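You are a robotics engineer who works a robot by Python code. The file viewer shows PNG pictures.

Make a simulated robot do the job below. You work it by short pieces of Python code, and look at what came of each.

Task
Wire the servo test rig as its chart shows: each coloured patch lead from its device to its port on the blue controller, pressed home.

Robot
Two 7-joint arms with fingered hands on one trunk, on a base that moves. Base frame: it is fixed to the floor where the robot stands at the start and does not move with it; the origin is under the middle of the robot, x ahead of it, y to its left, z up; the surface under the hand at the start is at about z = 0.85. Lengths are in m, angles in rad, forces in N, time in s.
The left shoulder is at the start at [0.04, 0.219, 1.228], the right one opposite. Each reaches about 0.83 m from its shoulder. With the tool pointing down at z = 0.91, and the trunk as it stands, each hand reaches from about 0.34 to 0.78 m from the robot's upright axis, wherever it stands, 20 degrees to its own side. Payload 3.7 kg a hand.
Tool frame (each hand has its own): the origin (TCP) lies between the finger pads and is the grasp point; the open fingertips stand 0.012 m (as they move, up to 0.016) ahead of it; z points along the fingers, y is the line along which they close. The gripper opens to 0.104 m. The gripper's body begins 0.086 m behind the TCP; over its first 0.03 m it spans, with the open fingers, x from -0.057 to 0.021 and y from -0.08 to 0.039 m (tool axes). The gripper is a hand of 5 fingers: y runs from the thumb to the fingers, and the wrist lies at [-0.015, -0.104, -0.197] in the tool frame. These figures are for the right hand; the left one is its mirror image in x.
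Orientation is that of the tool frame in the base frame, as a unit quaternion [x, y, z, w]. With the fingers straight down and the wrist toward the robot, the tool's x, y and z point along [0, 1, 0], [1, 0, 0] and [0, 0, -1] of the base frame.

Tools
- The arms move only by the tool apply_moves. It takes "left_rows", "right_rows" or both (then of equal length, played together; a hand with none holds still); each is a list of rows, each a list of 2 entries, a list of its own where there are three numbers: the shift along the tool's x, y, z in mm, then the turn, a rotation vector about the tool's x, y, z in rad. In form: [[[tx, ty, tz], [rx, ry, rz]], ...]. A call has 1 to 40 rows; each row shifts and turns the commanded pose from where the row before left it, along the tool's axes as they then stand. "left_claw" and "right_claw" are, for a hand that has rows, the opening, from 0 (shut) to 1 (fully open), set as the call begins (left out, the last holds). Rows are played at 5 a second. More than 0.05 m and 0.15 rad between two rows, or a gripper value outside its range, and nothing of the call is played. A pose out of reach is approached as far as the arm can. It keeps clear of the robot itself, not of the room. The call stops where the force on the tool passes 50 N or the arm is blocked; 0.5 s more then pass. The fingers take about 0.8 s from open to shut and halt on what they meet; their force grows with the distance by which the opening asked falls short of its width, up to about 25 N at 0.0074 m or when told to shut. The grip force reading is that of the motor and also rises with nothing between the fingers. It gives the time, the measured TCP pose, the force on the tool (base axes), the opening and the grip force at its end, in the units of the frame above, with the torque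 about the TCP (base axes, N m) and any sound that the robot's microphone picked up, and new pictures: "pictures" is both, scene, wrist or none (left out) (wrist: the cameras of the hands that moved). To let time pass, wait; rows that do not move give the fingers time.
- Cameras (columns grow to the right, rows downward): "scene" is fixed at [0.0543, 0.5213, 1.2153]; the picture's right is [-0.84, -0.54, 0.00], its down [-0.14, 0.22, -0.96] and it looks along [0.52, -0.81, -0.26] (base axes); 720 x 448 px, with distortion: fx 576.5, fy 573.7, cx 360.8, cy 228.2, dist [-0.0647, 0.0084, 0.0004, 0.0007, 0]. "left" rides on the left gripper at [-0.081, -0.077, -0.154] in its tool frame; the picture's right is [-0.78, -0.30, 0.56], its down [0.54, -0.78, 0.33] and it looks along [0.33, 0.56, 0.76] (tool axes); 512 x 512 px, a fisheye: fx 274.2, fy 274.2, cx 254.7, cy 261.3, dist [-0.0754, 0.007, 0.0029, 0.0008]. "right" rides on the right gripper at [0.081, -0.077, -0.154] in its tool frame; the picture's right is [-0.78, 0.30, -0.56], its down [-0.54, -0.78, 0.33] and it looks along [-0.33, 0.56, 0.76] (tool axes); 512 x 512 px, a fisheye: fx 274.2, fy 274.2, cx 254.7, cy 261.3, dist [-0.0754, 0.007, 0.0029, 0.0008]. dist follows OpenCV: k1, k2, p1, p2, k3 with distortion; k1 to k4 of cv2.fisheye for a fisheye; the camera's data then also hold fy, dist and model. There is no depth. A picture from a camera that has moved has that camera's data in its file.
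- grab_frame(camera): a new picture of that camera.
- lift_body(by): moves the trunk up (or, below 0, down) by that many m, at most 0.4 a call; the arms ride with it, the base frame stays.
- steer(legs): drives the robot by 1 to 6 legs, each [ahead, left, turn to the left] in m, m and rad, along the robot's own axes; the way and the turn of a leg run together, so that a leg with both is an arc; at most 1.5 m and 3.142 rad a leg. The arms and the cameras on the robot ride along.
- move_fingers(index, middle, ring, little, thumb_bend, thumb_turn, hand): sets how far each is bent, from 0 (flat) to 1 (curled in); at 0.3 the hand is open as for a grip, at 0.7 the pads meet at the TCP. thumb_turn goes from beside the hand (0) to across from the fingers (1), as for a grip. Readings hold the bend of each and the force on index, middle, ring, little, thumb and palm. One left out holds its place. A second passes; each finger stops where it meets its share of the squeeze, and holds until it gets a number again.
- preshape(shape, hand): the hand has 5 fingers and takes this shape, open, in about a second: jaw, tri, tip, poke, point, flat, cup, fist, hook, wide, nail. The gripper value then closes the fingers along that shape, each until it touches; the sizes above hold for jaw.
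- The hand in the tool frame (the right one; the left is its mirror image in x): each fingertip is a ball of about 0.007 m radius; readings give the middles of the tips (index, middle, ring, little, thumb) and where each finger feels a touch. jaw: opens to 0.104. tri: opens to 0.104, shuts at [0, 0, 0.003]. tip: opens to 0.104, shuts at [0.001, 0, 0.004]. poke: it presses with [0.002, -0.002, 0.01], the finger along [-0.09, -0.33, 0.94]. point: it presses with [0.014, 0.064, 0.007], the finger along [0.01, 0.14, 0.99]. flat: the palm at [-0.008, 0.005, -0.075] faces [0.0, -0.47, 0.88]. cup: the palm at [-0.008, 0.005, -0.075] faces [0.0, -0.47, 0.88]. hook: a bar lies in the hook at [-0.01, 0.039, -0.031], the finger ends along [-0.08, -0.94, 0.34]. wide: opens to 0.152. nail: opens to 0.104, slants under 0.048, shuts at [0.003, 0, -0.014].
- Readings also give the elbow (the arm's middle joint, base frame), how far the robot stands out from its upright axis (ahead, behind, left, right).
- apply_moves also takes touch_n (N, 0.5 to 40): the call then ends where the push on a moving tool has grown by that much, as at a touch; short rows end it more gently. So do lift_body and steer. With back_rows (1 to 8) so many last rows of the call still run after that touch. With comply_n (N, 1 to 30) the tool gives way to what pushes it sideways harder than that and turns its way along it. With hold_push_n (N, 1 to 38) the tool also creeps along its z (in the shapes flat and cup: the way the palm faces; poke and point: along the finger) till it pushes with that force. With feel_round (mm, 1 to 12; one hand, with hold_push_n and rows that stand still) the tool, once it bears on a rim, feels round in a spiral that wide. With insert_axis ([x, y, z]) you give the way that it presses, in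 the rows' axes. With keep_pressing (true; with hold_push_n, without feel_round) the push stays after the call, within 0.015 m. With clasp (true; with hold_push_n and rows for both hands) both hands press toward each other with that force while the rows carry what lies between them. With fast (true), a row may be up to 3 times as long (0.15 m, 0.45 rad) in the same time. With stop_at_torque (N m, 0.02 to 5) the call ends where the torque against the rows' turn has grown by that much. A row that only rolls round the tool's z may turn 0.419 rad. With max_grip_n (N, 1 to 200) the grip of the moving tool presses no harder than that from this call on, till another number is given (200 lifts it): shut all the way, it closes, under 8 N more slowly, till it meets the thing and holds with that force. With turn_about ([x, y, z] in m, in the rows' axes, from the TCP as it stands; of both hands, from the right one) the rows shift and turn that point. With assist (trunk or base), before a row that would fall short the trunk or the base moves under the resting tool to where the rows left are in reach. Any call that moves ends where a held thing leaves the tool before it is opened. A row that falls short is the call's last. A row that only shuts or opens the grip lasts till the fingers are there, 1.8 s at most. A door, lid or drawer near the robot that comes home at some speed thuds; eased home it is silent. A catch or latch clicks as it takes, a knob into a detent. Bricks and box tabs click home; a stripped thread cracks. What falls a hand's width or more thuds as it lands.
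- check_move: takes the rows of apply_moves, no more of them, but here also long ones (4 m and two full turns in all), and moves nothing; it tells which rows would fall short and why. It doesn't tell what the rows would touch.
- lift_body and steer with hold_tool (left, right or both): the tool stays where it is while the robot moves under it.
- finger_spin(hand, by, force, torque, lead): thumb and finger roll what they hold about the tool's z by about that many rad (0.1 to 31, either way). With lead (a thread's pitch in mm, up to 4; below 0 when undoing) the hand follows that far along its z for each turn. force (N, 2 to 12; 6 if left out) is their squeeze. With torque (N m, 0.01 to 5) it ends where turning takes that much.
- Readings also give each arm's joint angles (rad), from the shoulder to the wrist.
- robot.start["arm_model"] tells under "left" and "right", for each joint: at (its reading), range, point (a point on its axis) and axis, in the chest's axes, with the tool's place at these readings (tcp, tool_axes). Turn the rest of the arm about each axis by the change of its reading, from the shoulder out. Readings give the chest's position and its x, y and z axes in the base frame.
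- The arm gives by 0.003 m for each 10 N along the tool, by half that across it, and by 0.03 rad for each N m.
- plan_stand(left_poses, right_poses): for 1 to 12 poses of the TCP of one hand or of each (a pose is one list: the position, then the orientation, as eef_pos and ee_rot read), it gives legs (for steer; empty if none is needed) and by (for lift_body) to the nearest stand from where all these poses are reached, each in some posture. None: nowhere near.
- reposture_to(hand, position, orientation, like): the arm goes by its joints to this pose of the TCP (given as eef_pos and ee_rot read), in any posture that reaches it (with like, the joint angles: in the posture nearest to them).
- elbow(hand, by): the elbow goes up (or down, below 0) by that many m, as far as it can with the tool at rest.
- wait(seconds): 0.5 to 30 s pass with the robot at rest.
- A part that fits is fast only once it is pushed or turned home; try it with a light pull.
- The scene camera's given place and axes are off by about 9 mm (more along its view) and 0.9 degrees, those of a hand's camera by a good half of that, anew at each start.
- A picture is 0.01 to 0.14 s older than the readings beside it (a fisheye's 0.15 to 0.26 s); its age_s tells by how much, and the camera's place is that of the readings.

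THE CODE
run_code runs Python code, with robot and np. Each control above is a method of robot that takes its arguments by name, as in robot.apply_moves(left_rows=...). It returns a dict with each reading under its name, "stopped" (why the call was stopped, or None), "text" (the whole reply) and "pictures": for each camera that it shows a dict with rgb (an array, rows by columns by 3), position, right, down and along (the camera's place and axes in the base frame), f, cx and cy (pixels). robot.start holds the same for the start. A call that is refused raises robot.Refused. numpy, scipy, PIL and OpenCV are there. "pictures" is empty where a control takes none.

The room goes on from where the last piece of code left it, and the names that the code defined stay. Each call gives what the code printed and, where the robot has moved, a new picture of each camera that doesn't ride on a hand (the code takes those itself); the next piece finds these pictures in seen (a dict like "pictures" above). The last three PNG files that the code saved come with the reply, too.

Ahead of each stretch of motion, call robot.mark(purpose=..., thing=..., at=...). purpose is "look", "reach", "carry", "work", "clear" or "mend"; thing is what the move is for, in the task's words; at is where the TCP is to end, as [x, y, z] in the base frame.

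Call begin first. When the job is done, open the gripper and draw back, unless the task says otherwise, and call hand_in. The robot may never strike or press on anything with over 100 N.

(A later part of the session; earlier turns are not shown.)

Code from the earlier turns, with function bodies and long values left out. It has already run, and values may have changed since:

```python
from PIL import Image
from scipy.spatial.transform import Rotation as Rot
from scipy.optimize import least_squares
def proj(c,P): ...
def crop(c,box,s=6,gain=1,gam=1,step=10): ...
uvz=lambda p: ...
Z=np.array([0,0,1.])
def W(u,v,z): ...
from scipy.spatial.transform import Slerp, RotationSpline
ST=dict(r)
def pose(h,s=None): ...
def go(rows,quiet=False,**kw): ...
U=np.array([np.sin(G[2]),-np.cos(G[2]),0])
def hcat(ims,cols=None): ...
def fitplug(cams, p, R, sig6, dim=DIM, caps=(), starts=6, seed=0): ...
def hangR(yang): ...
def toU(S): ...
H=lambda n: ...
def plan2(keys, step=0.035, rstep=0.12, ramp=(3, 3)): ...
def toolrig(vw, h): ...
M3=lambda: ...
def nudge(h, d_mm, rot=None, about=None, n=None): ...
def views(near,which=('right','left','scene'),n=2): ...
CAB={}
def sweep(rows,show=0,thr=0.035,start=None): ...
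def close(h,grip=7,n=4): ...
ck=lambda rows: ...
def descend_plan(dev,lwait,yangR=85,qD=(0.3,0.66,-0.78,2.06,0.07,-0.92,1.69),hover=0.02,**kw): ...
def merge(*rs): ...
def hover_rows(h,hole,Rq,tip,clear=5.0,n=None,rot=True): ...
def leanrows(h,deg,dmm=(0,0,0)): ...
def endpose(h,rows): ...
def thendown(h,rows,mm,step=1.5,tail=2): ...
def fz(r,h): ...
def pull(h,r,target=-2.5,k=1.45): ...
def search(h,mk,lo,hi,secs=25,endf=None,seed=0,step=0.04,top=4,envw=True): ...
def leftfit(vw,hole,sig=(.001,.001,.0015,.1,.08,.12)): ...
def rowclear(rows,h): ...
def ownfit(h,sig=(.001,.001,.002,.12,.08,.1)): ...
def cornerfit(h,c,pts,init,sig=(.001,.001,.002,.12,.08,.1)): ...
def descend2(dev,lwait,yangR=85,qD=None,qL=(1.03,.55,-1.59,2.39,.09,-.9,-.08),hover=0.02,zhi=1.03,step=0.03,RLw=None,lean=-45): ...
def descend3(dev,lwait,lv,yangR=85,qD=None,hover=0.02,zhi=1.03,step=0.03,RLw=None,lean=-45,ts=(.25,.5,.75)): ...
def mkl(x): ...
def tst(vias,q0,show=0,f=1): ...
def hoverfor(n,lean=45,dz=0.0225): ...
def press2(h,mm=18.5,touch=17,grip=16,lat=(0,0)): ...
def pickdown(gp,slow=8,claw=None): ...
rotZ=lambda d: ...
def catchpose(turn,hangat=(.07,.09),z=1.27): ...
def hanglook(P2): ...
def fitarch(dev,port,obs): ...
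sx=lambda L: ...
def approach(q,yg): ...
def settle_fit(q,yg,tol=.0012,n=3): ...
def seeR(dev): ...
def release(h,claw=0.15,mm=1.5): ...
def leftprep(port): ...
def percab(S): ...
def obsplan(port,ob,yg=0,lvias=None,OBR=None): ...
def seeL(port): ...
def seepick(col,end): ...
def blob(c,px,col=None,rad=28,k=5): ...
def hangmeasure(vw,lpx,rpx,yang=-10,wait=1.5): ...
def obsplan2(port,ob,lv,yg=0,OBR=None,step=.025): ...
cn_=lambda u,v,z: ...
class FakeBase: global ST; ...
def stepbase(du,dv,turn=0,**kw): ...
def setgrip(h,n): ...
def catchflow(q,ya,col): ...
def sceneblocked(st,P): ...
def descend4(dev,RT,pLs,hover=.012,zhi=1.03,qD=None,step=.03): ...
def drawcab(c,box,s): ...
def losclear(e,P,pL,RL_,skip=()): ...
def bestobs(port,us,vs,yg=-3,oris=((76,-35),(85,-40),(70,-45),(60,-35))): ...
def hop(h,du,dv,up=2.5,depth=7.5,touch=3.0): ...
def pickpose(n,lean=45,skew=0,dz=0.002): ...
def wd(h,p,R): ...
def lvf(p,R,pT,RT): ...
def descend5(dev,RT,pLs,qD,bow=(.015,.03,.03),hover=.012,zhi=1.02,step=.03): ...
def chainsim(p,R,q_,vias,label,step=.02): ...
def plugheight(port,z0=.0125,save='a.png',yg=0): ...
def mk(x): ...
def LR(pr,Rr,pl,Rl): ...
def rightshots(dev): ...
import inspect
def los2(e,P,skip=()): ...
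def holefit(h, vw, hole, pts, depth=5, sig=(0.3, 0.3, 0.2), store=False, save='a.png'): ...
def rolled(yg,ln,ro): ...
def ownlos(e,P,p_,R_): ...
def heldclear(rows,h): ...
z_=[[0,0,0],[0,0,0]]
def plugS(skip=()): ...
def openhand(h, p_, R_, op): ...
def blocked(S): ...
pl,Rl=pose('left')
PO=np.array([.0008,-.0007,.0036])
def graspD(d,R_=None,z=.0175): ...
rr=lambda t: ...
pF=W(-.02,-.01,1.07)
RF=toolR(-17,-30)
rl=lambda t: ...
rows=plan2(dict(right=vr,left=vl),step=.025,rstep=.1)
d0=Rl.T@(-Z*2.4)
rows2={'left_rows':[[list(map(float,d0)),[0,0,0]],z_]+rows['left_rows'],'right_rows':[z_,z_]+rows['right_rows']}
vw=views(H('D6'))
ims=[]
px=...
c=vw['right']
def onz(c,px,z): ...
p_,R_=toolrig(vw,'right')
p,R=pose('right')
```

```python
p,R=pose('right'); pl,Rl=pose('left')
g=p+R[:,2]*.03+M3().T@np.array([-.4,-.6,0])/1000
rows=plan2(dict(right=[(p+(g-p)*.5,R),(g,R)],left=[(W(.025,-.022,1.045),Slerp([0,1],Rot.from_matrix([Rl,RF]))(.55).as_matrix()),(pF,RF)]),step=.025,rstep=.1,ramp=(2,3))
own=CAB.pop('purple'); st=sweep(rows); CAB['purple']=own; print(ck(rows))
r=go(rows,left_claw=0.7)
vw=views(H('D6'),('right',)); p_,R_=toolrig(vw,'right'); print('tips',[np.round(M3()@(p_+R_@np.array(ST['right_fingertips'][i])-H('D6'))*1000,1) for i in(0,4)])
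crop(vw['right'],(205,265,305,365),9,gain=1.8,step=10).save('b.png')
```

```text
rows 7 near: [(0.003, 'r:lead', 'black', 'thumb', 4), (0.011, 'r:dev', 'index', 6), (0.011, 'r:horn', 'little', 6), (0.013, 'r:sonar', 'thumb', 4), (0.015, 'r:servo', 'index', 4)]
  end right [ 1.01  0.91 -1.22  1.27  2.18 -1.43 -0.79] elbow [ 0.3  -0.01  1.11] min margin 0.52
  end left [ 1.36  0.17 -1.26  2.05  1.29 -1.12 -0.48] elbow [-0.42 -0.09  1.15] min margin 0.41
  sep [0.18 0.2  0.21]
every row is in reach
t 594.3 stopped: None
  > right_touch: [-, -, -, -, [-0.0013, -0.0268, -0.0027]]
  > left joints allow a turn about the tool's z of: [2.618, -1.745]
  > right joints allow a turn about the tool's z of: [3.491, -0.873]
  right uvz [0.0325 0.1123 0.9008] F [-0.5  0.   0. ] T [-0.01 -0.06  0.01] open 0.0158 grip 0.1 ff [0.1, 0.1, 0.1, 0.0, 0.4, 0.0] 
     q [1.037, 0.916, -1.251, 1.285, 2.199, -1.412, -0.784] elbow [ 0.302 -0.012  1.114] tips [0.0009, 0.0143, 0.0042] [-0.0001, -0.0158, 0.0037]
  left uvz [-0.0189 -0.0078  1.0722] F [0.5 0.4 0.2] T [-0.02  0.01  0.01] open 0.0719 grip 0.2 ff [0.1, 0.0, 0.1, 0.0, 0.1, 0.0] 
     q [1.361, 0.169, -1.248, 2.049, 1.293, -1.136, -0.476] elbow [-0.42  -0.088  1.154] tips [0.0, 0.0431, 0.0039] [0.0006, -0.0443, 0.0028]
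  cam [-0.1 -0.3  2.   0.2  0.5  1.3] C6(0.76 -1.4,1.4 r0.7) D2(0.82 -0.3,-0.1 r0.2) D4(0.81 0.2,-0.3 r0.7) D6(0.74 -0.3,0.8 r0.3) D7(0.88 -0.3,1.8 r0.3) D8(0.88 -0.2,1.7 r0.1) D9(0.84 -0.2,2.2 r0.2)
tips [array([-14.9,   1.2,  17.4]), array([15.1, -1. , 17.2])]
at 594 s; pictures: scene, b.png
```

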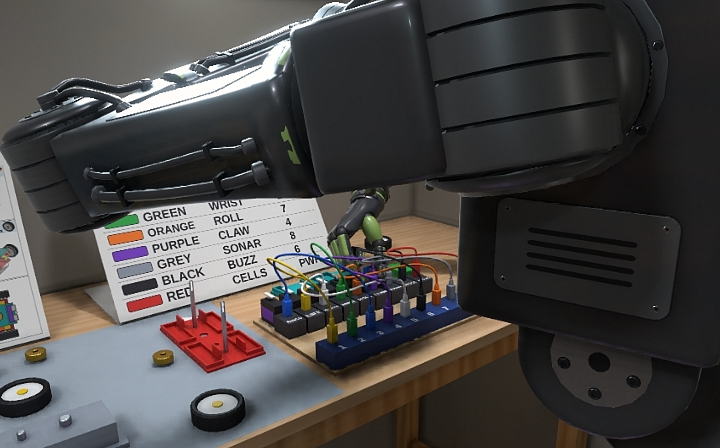

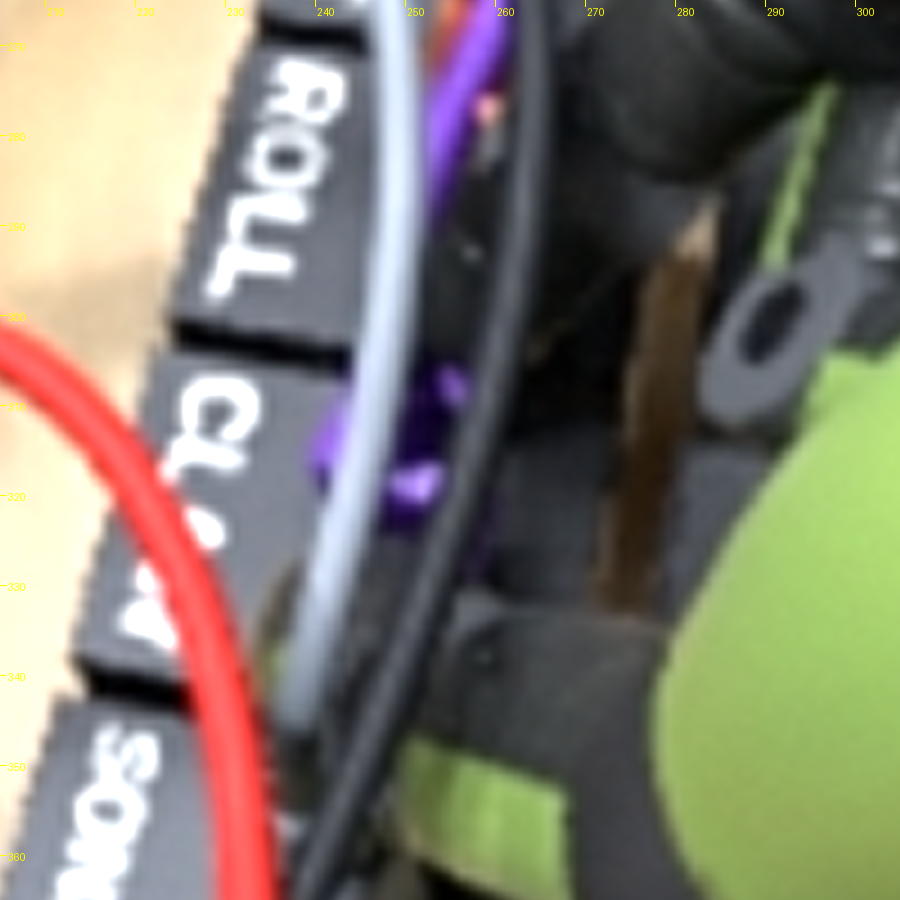

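```python
robot.mark(purpose='work',thing='purple patch lead plug at CLAW (light pull)',at=[float(x) for x in pose('right')[0]+Z*.002])
r=close('right',14,4)
def tipz(r,h='right'):
    R_=Rot.from_quat(r[h+'_ee_rot']).as_matrix(); t=np.array(r[h+'_fingertips']); return round(float((np.array(r[h+'_eef_pos'])+R_@(t[0]+t[4])/2)[2]-.88)*1000,1)
print('pinch z',tipz(r))
r=pull('right',r,target=-4.2,k=1.4)
print('pinch z',tipz(r),r['right_fingertips'][0],r['right_fingertips'][4],np.round(M3()@np.array(r['right_mean force']),1))
```

```text
right open 0.007 ff [12.4, 0.0, 0.0, 0.0, 12.0, 0.0] tips [0.0012, 0.0091, 0.0045] [-0.0002, -0.0119, 0.003] F [-0.03, 0.57, -0.13] ['right_touch: [[0.0013, 0.0053, 0.0047], -, -, -, [-0.0002, -0.0063, 0.0025]]']
pinch z 18.0
  from -0.1 N up 2.9: force [-0.08, 0.49, -4.41] rose 1.7 []
pinch z 19.9 [0.0012, 0.0091, 0.0045] [-0.0007, -0.0105, 0.0019] [-0.4 -0.2 -4.4]
at 597 s; pictures: scene
```

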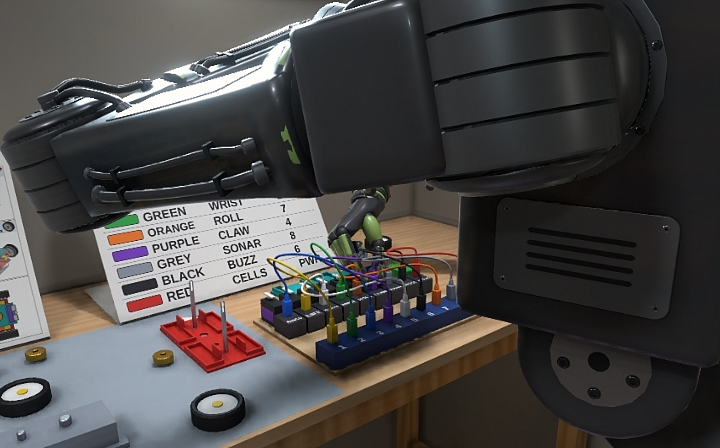

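```python
gD6=W(.0325,.1123,.9008); p,R=pose('right'); RG=R.copy()
def hoprows(dfrom,dto,back=.032,du=-.0005):
    p,R=pose('right'); a=gD6+H(dfrom)-H('D6'); b=gD6+H(dto)-H('D6')+U*du; zt=RG[:,2]
    vias=[(a-zt*back*.55,RG),(a+(b-a)*.15-zt*back*.97,RG),((a+b)/2-zt*back*1.1,RG),(a+(b-a)*.87-zt*back*.97,RG),(b-zt*back*.55,RG),(b,RG)]
    return plan2(dict(right=vias),step=.013,ramp=(1,2)),b
rows,b=hoprows('D6','D4')
st=sweep(rows); print(ck(rows)); print(rowclear(rows,'right'))
pp,RR=p.copy(),R.copy(); PS=plugS()
for t,rv in rows['right_rows']:
    pp=pp+RR@np.array(t)/1000; RR=RR@Rot.from_rotvec(rv).as_matrix(); S=openhand('right',pp,RR,.004); Dm=np.linalg.norm(S[:,None,:3]-PS[None,:,:3],axis=2)-S[:,None,3]-PS[None,:,3]
    print(np.round(uvz(pp),4),'%.4f'%Dm.min())
```

```text
rows 11 near: [(0.001, 'r:lead', 'green', 'thumb', 10), (0.011, 'r:dev', 'index', 10), (0.011, 'r:horn', 'little', 10), (0.014, 'r:servo', 'index', 9), (0.014, 'r:sonar', 'thumb', 0)]
  end right [ 1.07  0.79 -1.27  1.27  2.16 -1.34 -0.69] elbow [0.26 0.01 1.1 ] min margin 0.53
every row is in reach
[(0.002, 'pu', 'ind'), (0.007, 'bl', 'thu'), (0.01, 'bl', 'thu'), (0.012, 'bl', 'thu'), (0.015, 'bl', 'thu'), (0.015, 'or', 'thu'), (0.015, 'or', 'thu'), (0.011, 'gr', 'ind'), (0.005, 'gr', 'thu'), (0.002, 'gr', 'thu'), (0.001, 'gr', 'thu')]
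[0.0332 0.1149 0.9064] 0.0020
[0.0336 0.1235 0.9151] 0.0091
[0.0278 0.13   0.9235] 0.0133
[0.0167 0.1328 0.9272] 0.0155
[0.0046 0.1338 0.9285] 0.0200
[-0.0076  0.1334  0.928 ] 0.0171
[-0.0196  0.1318  0.9259] 0.0144
[-0.0286  0.127   0.9197] 0.0117
[-0.0316  0.1198  0.9105] 0.0060
[-0.0321  0.1148  0.904 ] 0.0019
[-0.0321  0.1123  0.9008] 0.0011
at 597 s; pictures: scene
```

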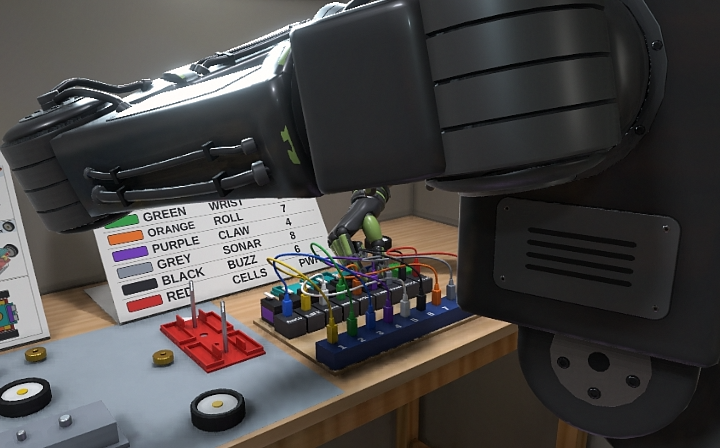

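```python
def hoprows(dfrom,dto,down_mm,back=.032,du=-.0005):
    p,R=pose('right'); a=gD6+H(dfrom)-H('D6'); b=gD6+H(dto)-H('D6')+U*du; zt=RG[:,2]; s=np.sign((b-a)@U)*U
    vias=[(a-zt*back*.55,RG),(a+s*.004-zt*back*.97,RG),((a+b)/2-zt*back*1.1,RG),(b-s*.003-zt*back*.97,RG),(b-zt*back*.55,RG),(b,RG)]
    rows=plan2(dict(right=vias),step=.012,ramp=(1,2)); rr_=rows['right_rows']
    rr_[0]=[list(map(float,np.array(rr_[0][0])+R.T@Z*(p-a)[2]*1000)),rr_[0][1]]
    rows['right_rows']=[[list(map(float,R.T@(-Z)*down_mm)),[0,0,0]],z_]+rr_
    return rows,b
rows,b=hoprows('D6','D4',2.9)
robot.mark(purpose='reach',thing='green patch lead plug at WRIST (light pull)',at=[float(x) for x in b])
r=go(rows,right_claw=0.14)
def tipsat(d):
    vw=views(H(d),('right',)); p_,R_=toolrig(vw,'right'); print('tips',[np.round(M3()@(p_+R_@np.array(ST['right_fingertips'][i])-H(d))*1000,1) for i in(0,4)])
    crop(vw['right'],(205,265,305,365),9,gain=1.8,step=10).save('b.png'); return vw
vw=tipsat('D4'); print(uvz(b))
```

```text
t 600.0 stopped: None
  > right joints allow a turn about the tool's z of: [3.316, -0.873]
  right uvz [-0.0325  0.1141  0.9015] F [-0.5 -1.2 -0.6] T [ 0.01 -0.04 -0.01] open 0.0176 grip 0.0 ff [0.0, 0.0, 0.1, 0.0, 0.1, 0.1] 
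     q [1.059, 0.784, -1.258, 1.271, 2.152, -1.347, -0.684] elbow [0.265 0.005 1.104] tips [0.0005, 0.0135, 0.0036] [-0.0006, -0.016, 0.0021]
  cam [ 1.3 -2.4 -0.5  1.4  1.4  0.2] D2(0.80 -2.2,3.7 r0.5) D6(0.78 -1.8,2.7 r0.0) D7(0.73 -1.8,2.3 r0.2) D8(0.85 -1.3,1.3 r0.3)
tips [array([-14.5,   5.2,  19.7]), array([15. ,  3.8, 20.2])]
[-0.0321  0.1123  0.9008]
at 600 s; pictures: scene, b.png
```

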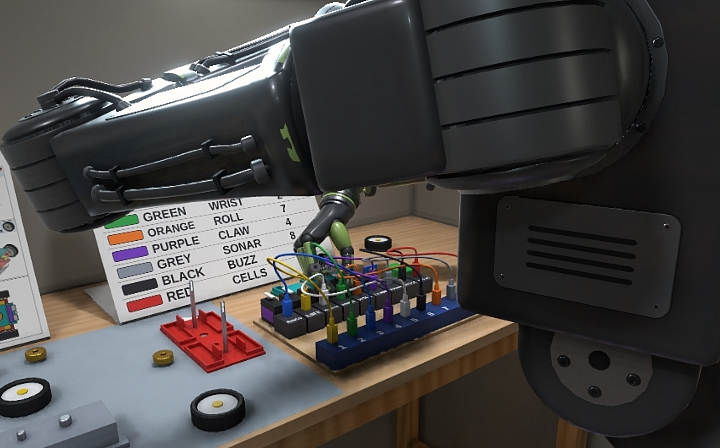

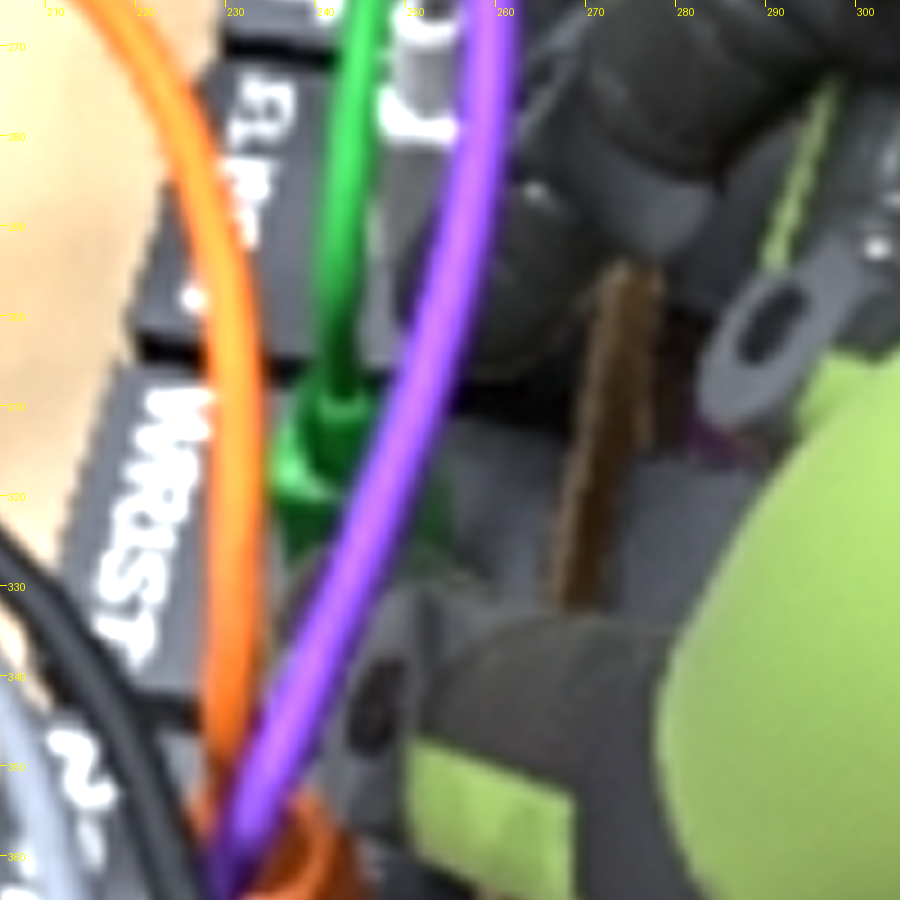

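```python
r=go(nudge('right',(-.2,-3.6,-1.8),n=2),quiet=True); print(uvz(pose('right')[0]),r['right_finger forces'])
robot.mark(purpose='work',thing='green patch lead plug at WRIST (light pull)',at=[float(x) for x in pose('right')[0]+Z*.002])
r=close('right',14,4)
print('pinch z',tipz(r)); vw=tipsat('D4')
ok=abs(r['right_fingertips'][0][0]-r['right_fingertips'][4][0])<.003 and r['right_opening']>.004
if ok:
    zb=uvz(pose('right')[0]); r=pull('right',r,target=-4.2,k=1.4)
    print('pinch z',tipz(r),r['right_fingertips'][0],r['right_fingertips'][4],np.round(M3()@np.array(r['right_mean force']),1))
```

```text
[-0.0336  0.1102  0.9   ] [1.5, 0.1, 0.1, 0.0, 0.1, 0.1]
right open 0.0062 ff [12.5, 0.0, 0.0, 0.0, 13.7, 0.0] tips [0.0009, 0.0084, 0.0049] [-0.0005, -0.0128, 0.0021] F [-0.27, -0.75, 0.23] ['right_touch: [[0.0006, 0.0043, 0.0032], -, -, -, [0.0006, -0.0077, 0.0028]]']
pinch z 16.1
  cam [-0.8 -0.1  0.7 -0.2  0.   1.6] D2(0.85 0.8,-0.2 r0.3) D6(0.85 1.2,0.7 r0.1) D7(0.78 1.3,1.2 r0.4) D8(0.88 1.6,0.9 r0.3)
tips [array([-10.4,  -2.4,  15.7]), array([11. , -1.8, 17.1])]
  from 0.2 N up 3.2: force [-0.39, -1.16, -3.01] rose -0.0 []
  from -3.0 N up 1.2: force [0.6, -1.32, -6.35] rose 1.6 []
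pinch z 18.2 [0.0009, 0.0084, 0.0049] [-0.0005, -0.0128, 0.0021] [ 1.1  1.  -6.4]
at 605 s; pictures: scene, b.png
```

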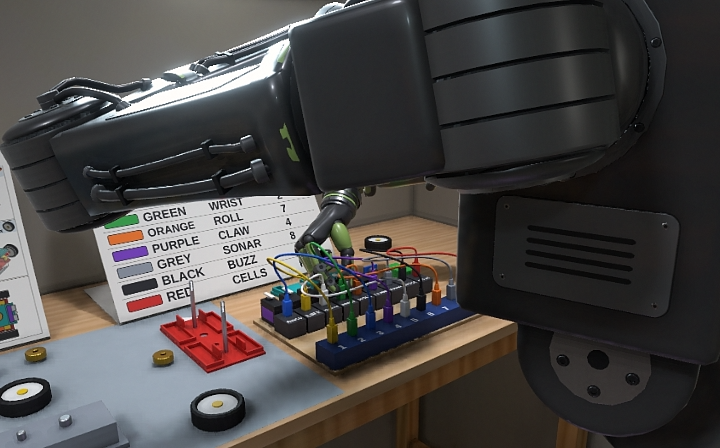

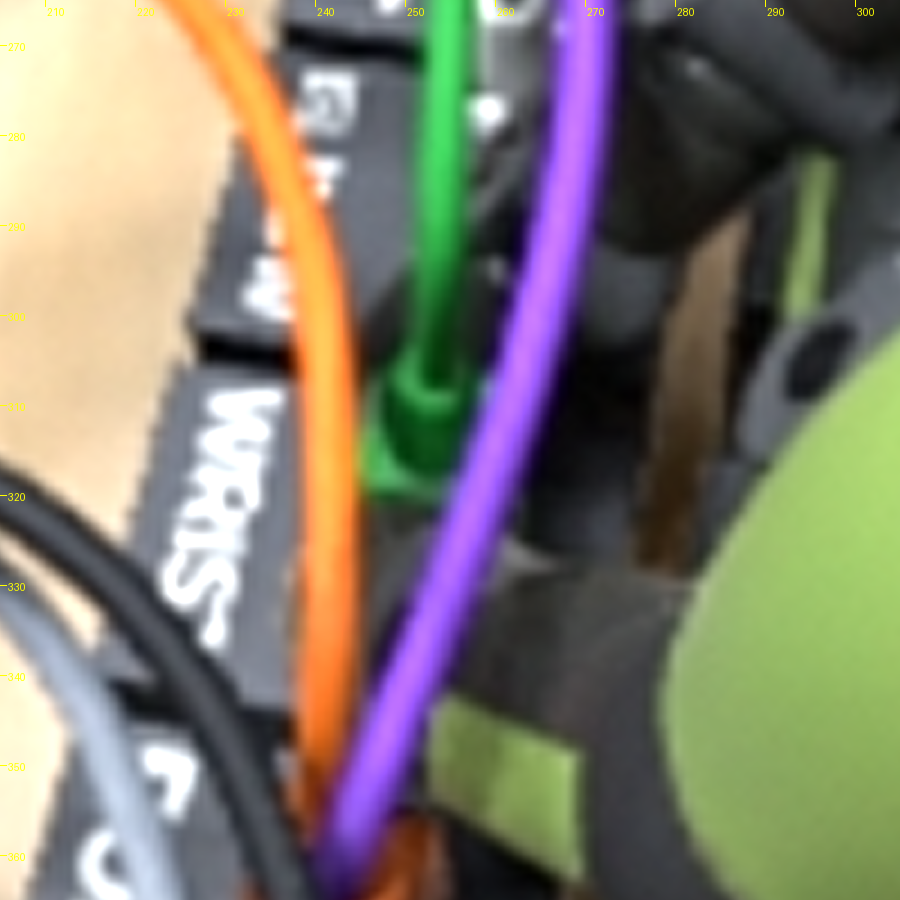

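```python
p,R=pose('right'); zt=R[:,2]; back=.031; a=p; b=p+H('D3')-H('D4')+M3().T@np.array([.5,1.3,.6])/1000; s=-U
vias=[(a-zt*back*.55,R),(a+s*.004-zt*back*.97,R),((a+b)/2-zt*back*1.05,R),(b-s*.003-zt*back*.97,R),(b-zt*back*.55,R),(b,R)]
rows=plan2(dict(right=vias),step=.011,ramp=(1,2)); st=sweep(rows); print(ck(rows))
rows['right_rows']=[[list(map(float,R.T@(-Z)*4.4)),[0,0,0]],z_]+rows['right_rows']
robot.mark(purpose='reach',thing='white patch lead plug at ELBOW (light pull)',at=[float(x) for x in b-Z*.0016])
r=go(rows,right_claw=0.135)
vw=tipsat('D3'); print(uvz(pose('right')[0]))
```

```text
rows 10 near: [(0.001, 'r:lead', 'green', 'index', 0), (0.011, 'r:horn', 'little', 9), (0.012, 'r:dev', 'index', 9), (0.016, 'r:servo', 'index', 8)]
  end right [ 1.07  0.72 -1.27  1.26  2.13 -1.32 -0.65] elbow [0.25 0.01 1.1 ] min margin 0.60
every row is in reach
t 607.5 stopped: None
  > right_touch: [-, -, -, -, [-0.0026, -0.0256, -0.006]]
  > right joints allow a turn about the tool's z of: [3.142, -0.873]
  right uvz [-0.0644  0.111   0.8996] F [-1.1  0.3  1. ] T [-0.01 -0.04  0.01] open 0.0133 grip 0.0 ff [0.2, 0.0, 0.0, 0.0, 0.8, 0.1] 
     q [1.07, 0.717, -1.272, 1.26, 2.131, -1.309, -0.642] elbow [0.246 0.013 1.098] tips [0.0008, 0.0139, 0.0038] [-0.0003, -0.0135, 0.0027]
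  cam [-0.6  0.1  0.8  0.  -0.5 -0.2] C3(0.83 -0.3,-0.2 r0.6) C5(0.75 6.2,-1.7 r6.4) D6(0.82 0.7,0.7 r0.2) D7(0.87 0.6,1.2 r0.5)
tips [array([-15.1,   0.5,  16.8]), array([12.3, -0.9, 16.9])]
[-0.0649  0.111   0.8997]
at 607 s; pictures: scene, b.png
```

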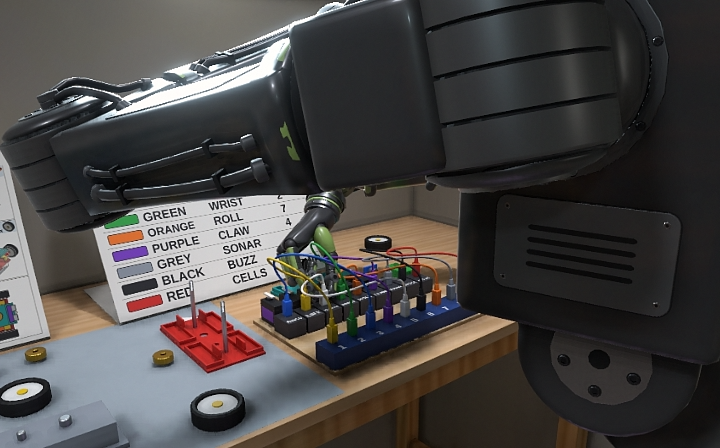

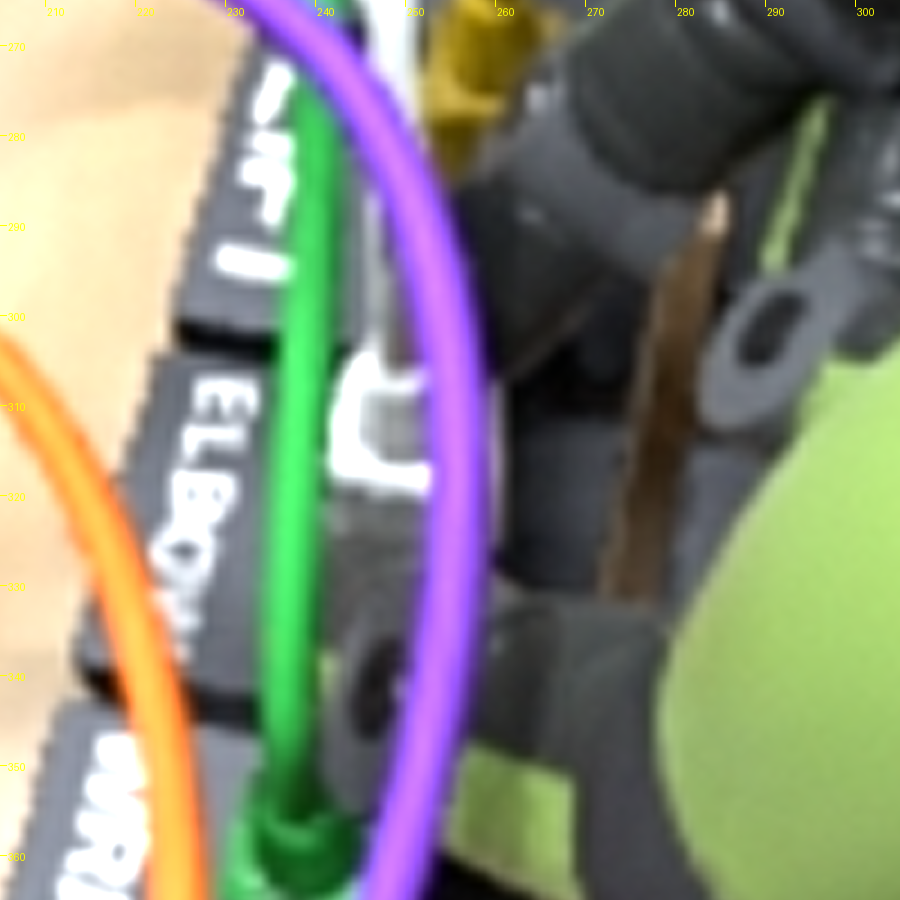

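```python
robot.mark(purpose='work',thing='white patch lead plug at ELBOW (light pull)',at=[float(x) for x in pose('right')[0]+Z*.002])
r=close('right',14,4)
print('pinch z',tipz(r))
ok=abs(r['right_fingertips'][0][0]-r['right_fingertips'][4][0])<.003 and r['right_opening']>.004
if ok:
    f0=fz(r,'right'); r=pull('right',r,target=-4.0,k=1.35)
    print('pinch z',tipz(r),r['right_fingertips'][0],r['right_fingertips'][4],np.round(M3()@np.array(r['right_mean force']),1))
vw=tipsat('D3')
```

```text
right open 0.0046 ff [13.5, 0.1, 0.0, 0.0, 13.2, 0.1] tips [0.002, 0.0081, 0.0049] [-0.0008, -0.0118, 0.003] F [0.01, -1.04, 1.18] ['right_touch: [[0.0016, 0.0043, 0.003], -, -, -, [-0.0007, -0.0067, 0.0044]]']
pinch z 17.9
  from 1.2 N up 3.8: force [-0.31, 2.44, -2.18] rose -0.1 []
  from -2.2 N up 1.3: force [-0.57, 1.91, -3.94] rose 0.3 []
pinch z 17.8 [0.002, 0.0095, 0.0048] [-0.0006, -0.0114, 0.0041] [-1.7 -1.1 -3.9]
  cam [ 0.4 -1.5  1.4  1.6  1.3  0.5] C3(0.82 -1.7,2.4 r0.4) D6(0.81 -0.8,3.2 r0.2) D7(0.87 -0.8,2.8 r0.0)
tips [array([-10.2,  -1.7,  18.7]), array([10.8, -1.5, 17.7])]
at 611 s; pictures: scene, b.png
```

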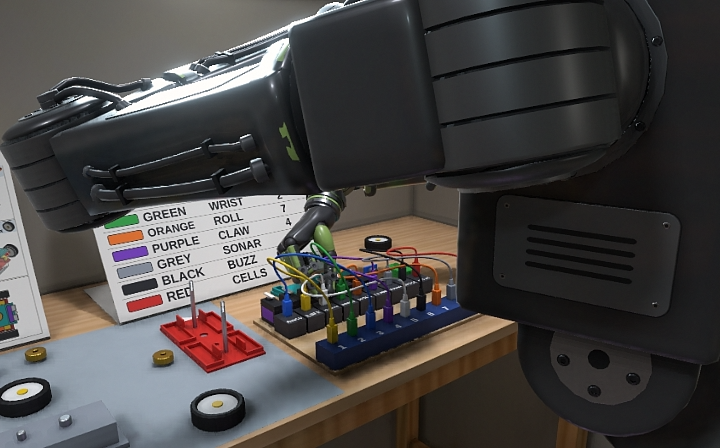

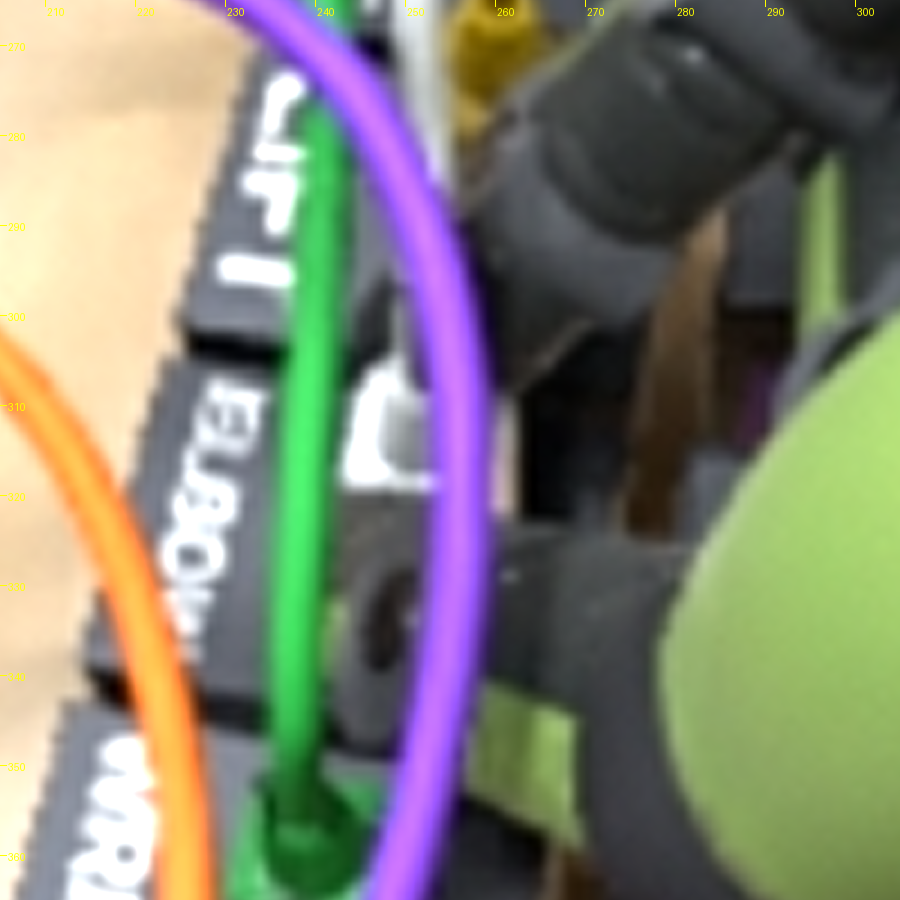

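```python
c=vw['right']; px=proj(c,H('D2')+Z*.02); print(px)
crop(c,(int(px[0])-22,int(px[1])-26,int(px[0])+22,int(px[1])+22),16,gain=1.8,step=5).save('b.png')
p,R=pose('right'); zt=R[:,2]; back=.031; a=p; b=p+H('D2')-H('D3')+M3().T@np.array([.2,.3,.5])/1000; s=-U
vias=[(a-zt*back*.55,R),(a+s*.004-zt*back*.97,R),((a+b)/2-zt*back*1.05,R),(b-s*.003-zt*back*.97,R),(b-zt*back*.55,R),(b,R)]
rows=plan2(dict(right=vias),step=.011,ramp=(1,2)); st=sweep(rows,thr=.05); print(ck(rows)); print(rowclear(rows,'right'))
```

```text
[260.9946 275.747 ]
  rows 10 near: [(-0.001, 'r:lead', 'yellow', 'index', 9), (0.012, 'r:dev', 'index', 9), (0.012, 'r:horn', 'little', 9), (0.016, 'r:servo', 'index', 0), (0.037, 'r:axle', 'index', 9), (0.042, 'r:table', 'index', 9)]
  end right [ 1.09  0.65 -1.28  1.23  2.12 -1.29 -0.61] elbow [0.22 0.02 1.1 ] min margin 0.63
every row is in reach
[(0.0, 'wh', 'ind'), (0.003, 'wh', 'ind'), (0.01, 'wh', 'ind'), (0.012, 'wh', 'thu'), (0.012, 'wh', 'thu'), (0.011, 'ye', 'ind'), (0.006, 'ye', 'ind'), (0.001, 'ye', 'ind'), (0.001, 'ye', 'ind'), (-0.001, 'ye', 'ind')]
at 611 s; pictures: scene, b.png
```

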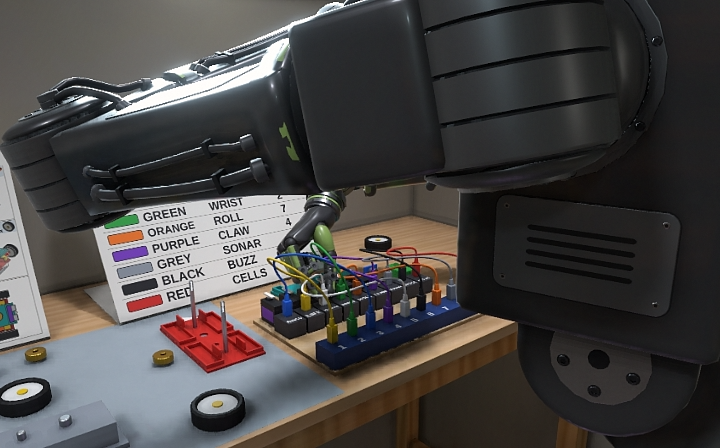

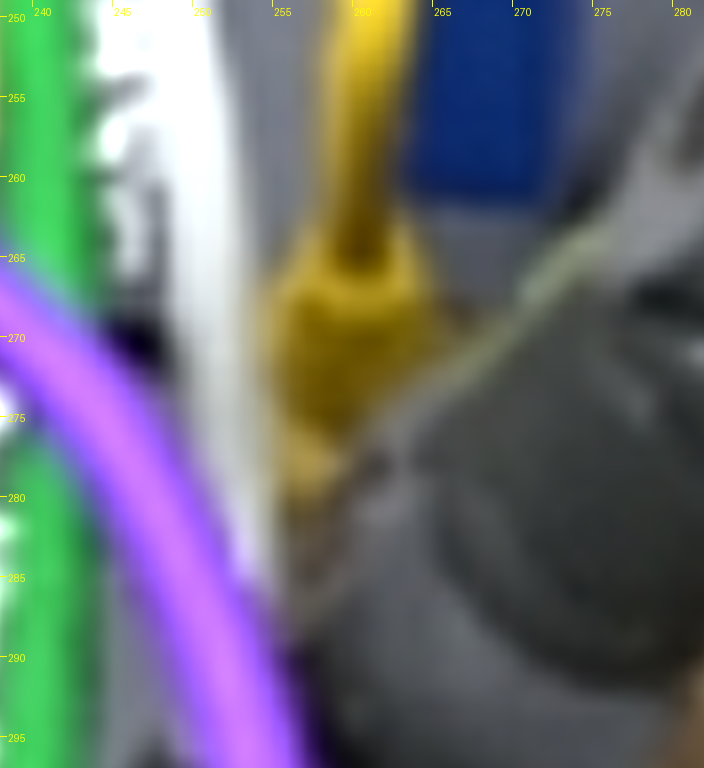

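```python
rows['right_rows']=[[list(map(float,R.T@(-Z)*4.8)),[0,0,0]],z_]+rows['right_rows']
robot.mark(purpose='reach',thing='yellow patch lead plug at LIFT (light pull)',at=[float(x) for x in b])
r=go(rows,right_claw=0.135)
vw=tipsat('D2'); print(uvz(pose('right')[0]))
```

```text
t 614.1 stopped: None
  > right_touch: [[0.0025, 0.026, -0.003], -, -, -, [-0.0022, -0.0251, -0.0052]]
  > right joints allow a turn about the tool's z of: [2.793, -0.873]
  right uvz [-0.0963  0.11    0.8984] F [-0.9  0.5  0.9] T [-0.02  0.    0.01] open 0.0123 grip 0.0 ff [0.8, 0.0, 0.0, 0.0, 0.4, 0.1] 
     q [1.089, 0.644, -1.288, 1.232, 2.115, -1.278, -0.606] elbow [0.224 0.022 1.093] tips [0.0001, 0.0138, 0.0038] [0.0001, -0.0146, 0.0028]
  cam [-0.6 -1.1  0.4  1.1 -0.5  0.5] D4(0.76 1.2,2.2 r0.3)
tips [array([-15.5,   0.5,  15.5]), array([12.8, -1.9, 16.3])]
[-0.0967  0.1107  0.8977]
at 614 s; pictures: scene, b.png
```

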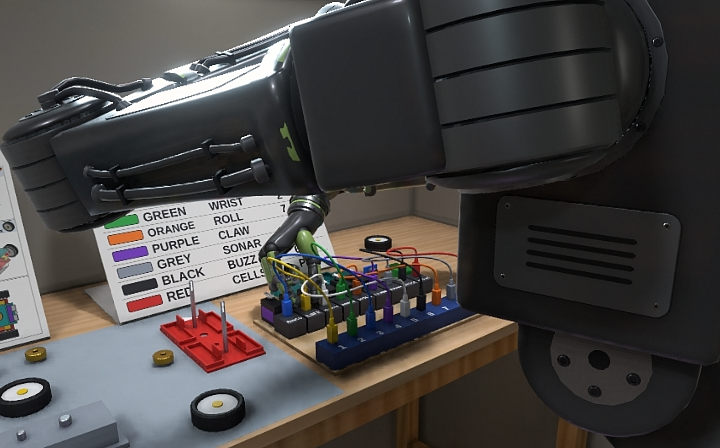

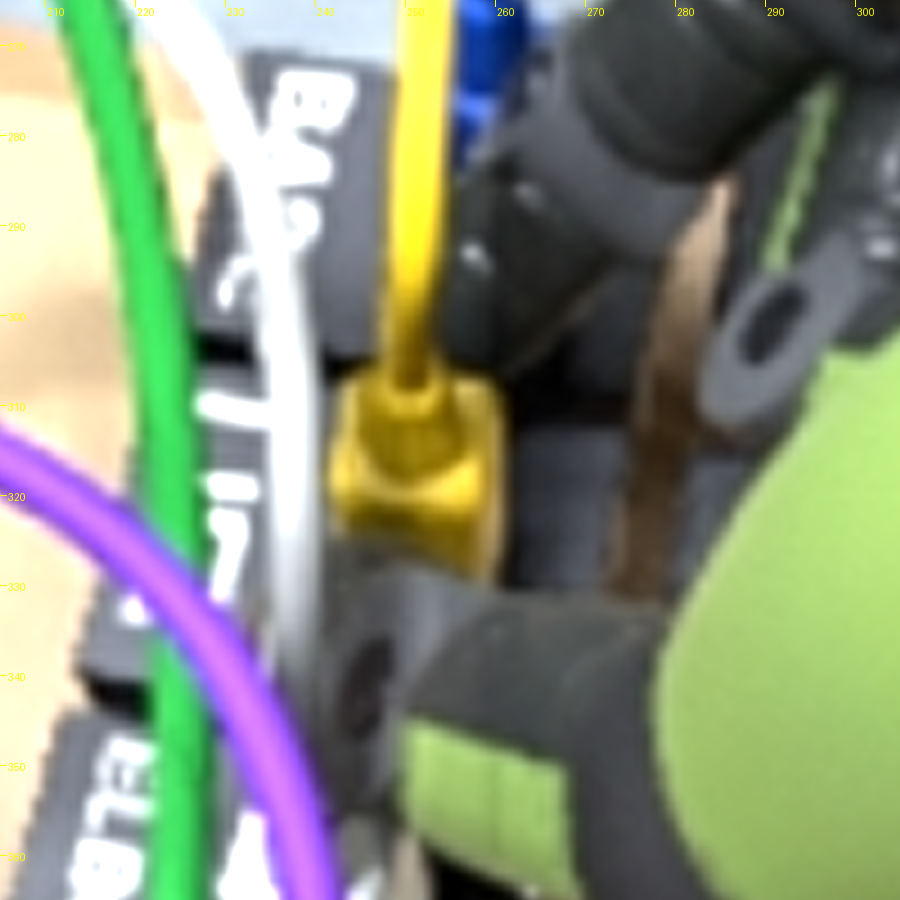

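```python
robot.mark(purpose='work',thing='yellow patch lead plug at LIFT (light pull)',at=[float(x) for x in pose('right')[0]+Z*.002])
r=close('right',14,4)
print('pinch z',tipz(r))
ok=abs(r['right_fingertips'][0][0]-r['right_fingertips'][4][0])<.003 and r['right_opening']>.004
if ok:
    r=pull('right',r,target=-4.0,k=1.2)
    print('pinch z',tipz(r),r['right_fingertips'][0],r['right_fingertips'][4],np.round(M3()@np.array(r['right_mean force']),1))
vw=tipsat('D2')
```

```text
right open 0.0033 ff [13.8, 0.0, 0.0, 0.0, 15.3, 0.1] tips [0.0039, 0.0083, 0.0055] [-0.0004, -0.0111, 0.0029] F [-0.15, -1.41, 0.54] ['right_touch: [[0.0026, 0.0043, 0.0045], -, -, -, [0.0015, -0.0074, 0.0034]]']
pinch z 16.0
  cam [-1.2 -1.1  0.3  1.  -0.8  0.7] D4(0.75 2.4,2.3 r0.4)
tips [array([-9.8, -4.6, 16.3]), array([10. , -1.6, 15.7])]
at 616 s; pictures: scene, b.png
```

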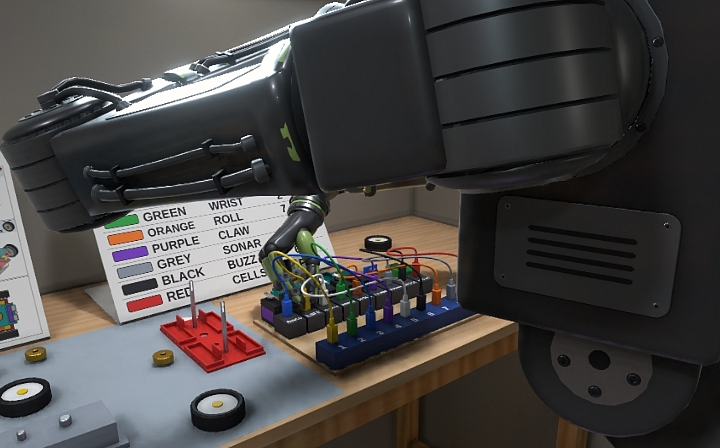

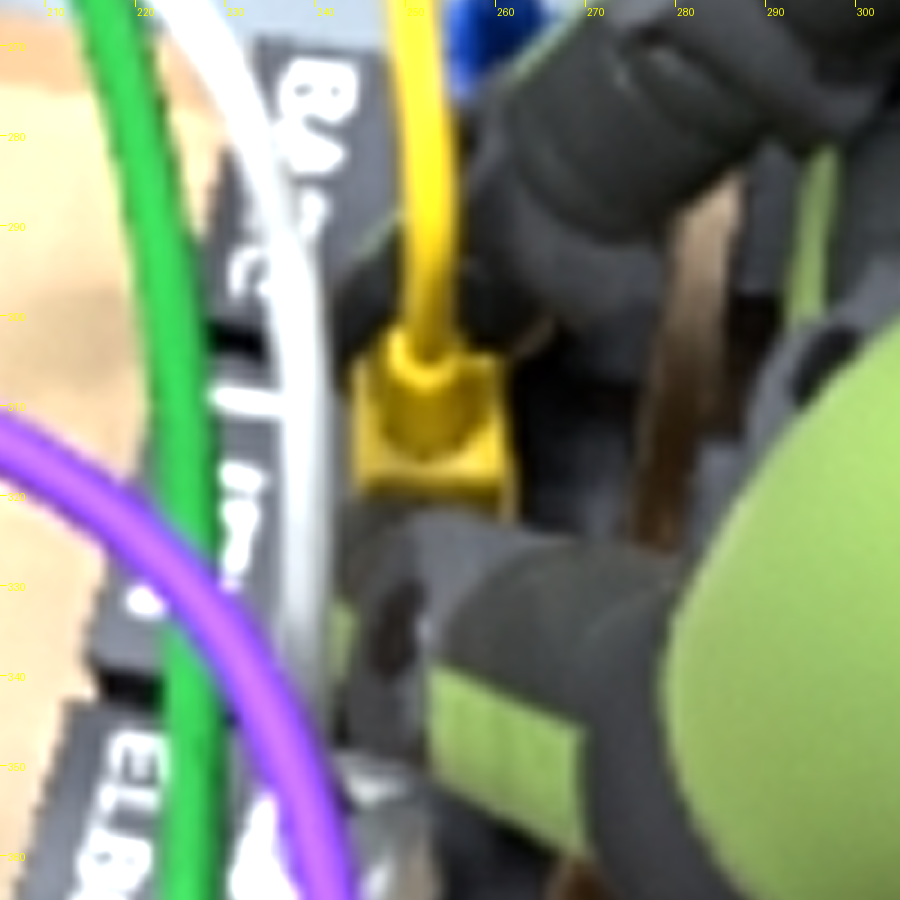

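```python
z0=uvz(pose('right')[0])
r=pull('right',r,target=-4.0,k=1.2)
print('pinch z',tipz(r),r['right_fingertips'][0],r['right_fingertips'][4],np.round(M3()@np.array(r['right_mean force']),1),r['right_finger forces'])
vw=tipsat('D2')
```

```text
from 0.5 N up 3.8: force [-0.38, -0.82, -7.16] rose 3.7 []
pinch z 19.0 [0.0039, 0.0083, 0.0055] [-0.0004, -0.0111, 0.0029] [ 0.9 -0.1 -7.2] [13.0, 0.0, 0.0, 0.0, 13.6, 0.1]
  cam [ 0.1 -1.4  0.6  1.3  0.2  0.1] D4(0.76 -0.3,2.7 r0.4)
tips [array([-9.7, -4.4, 18.8]), array([10.1, -1.4, 18.2])]
at 617 s; pictures: scene, b.png
```

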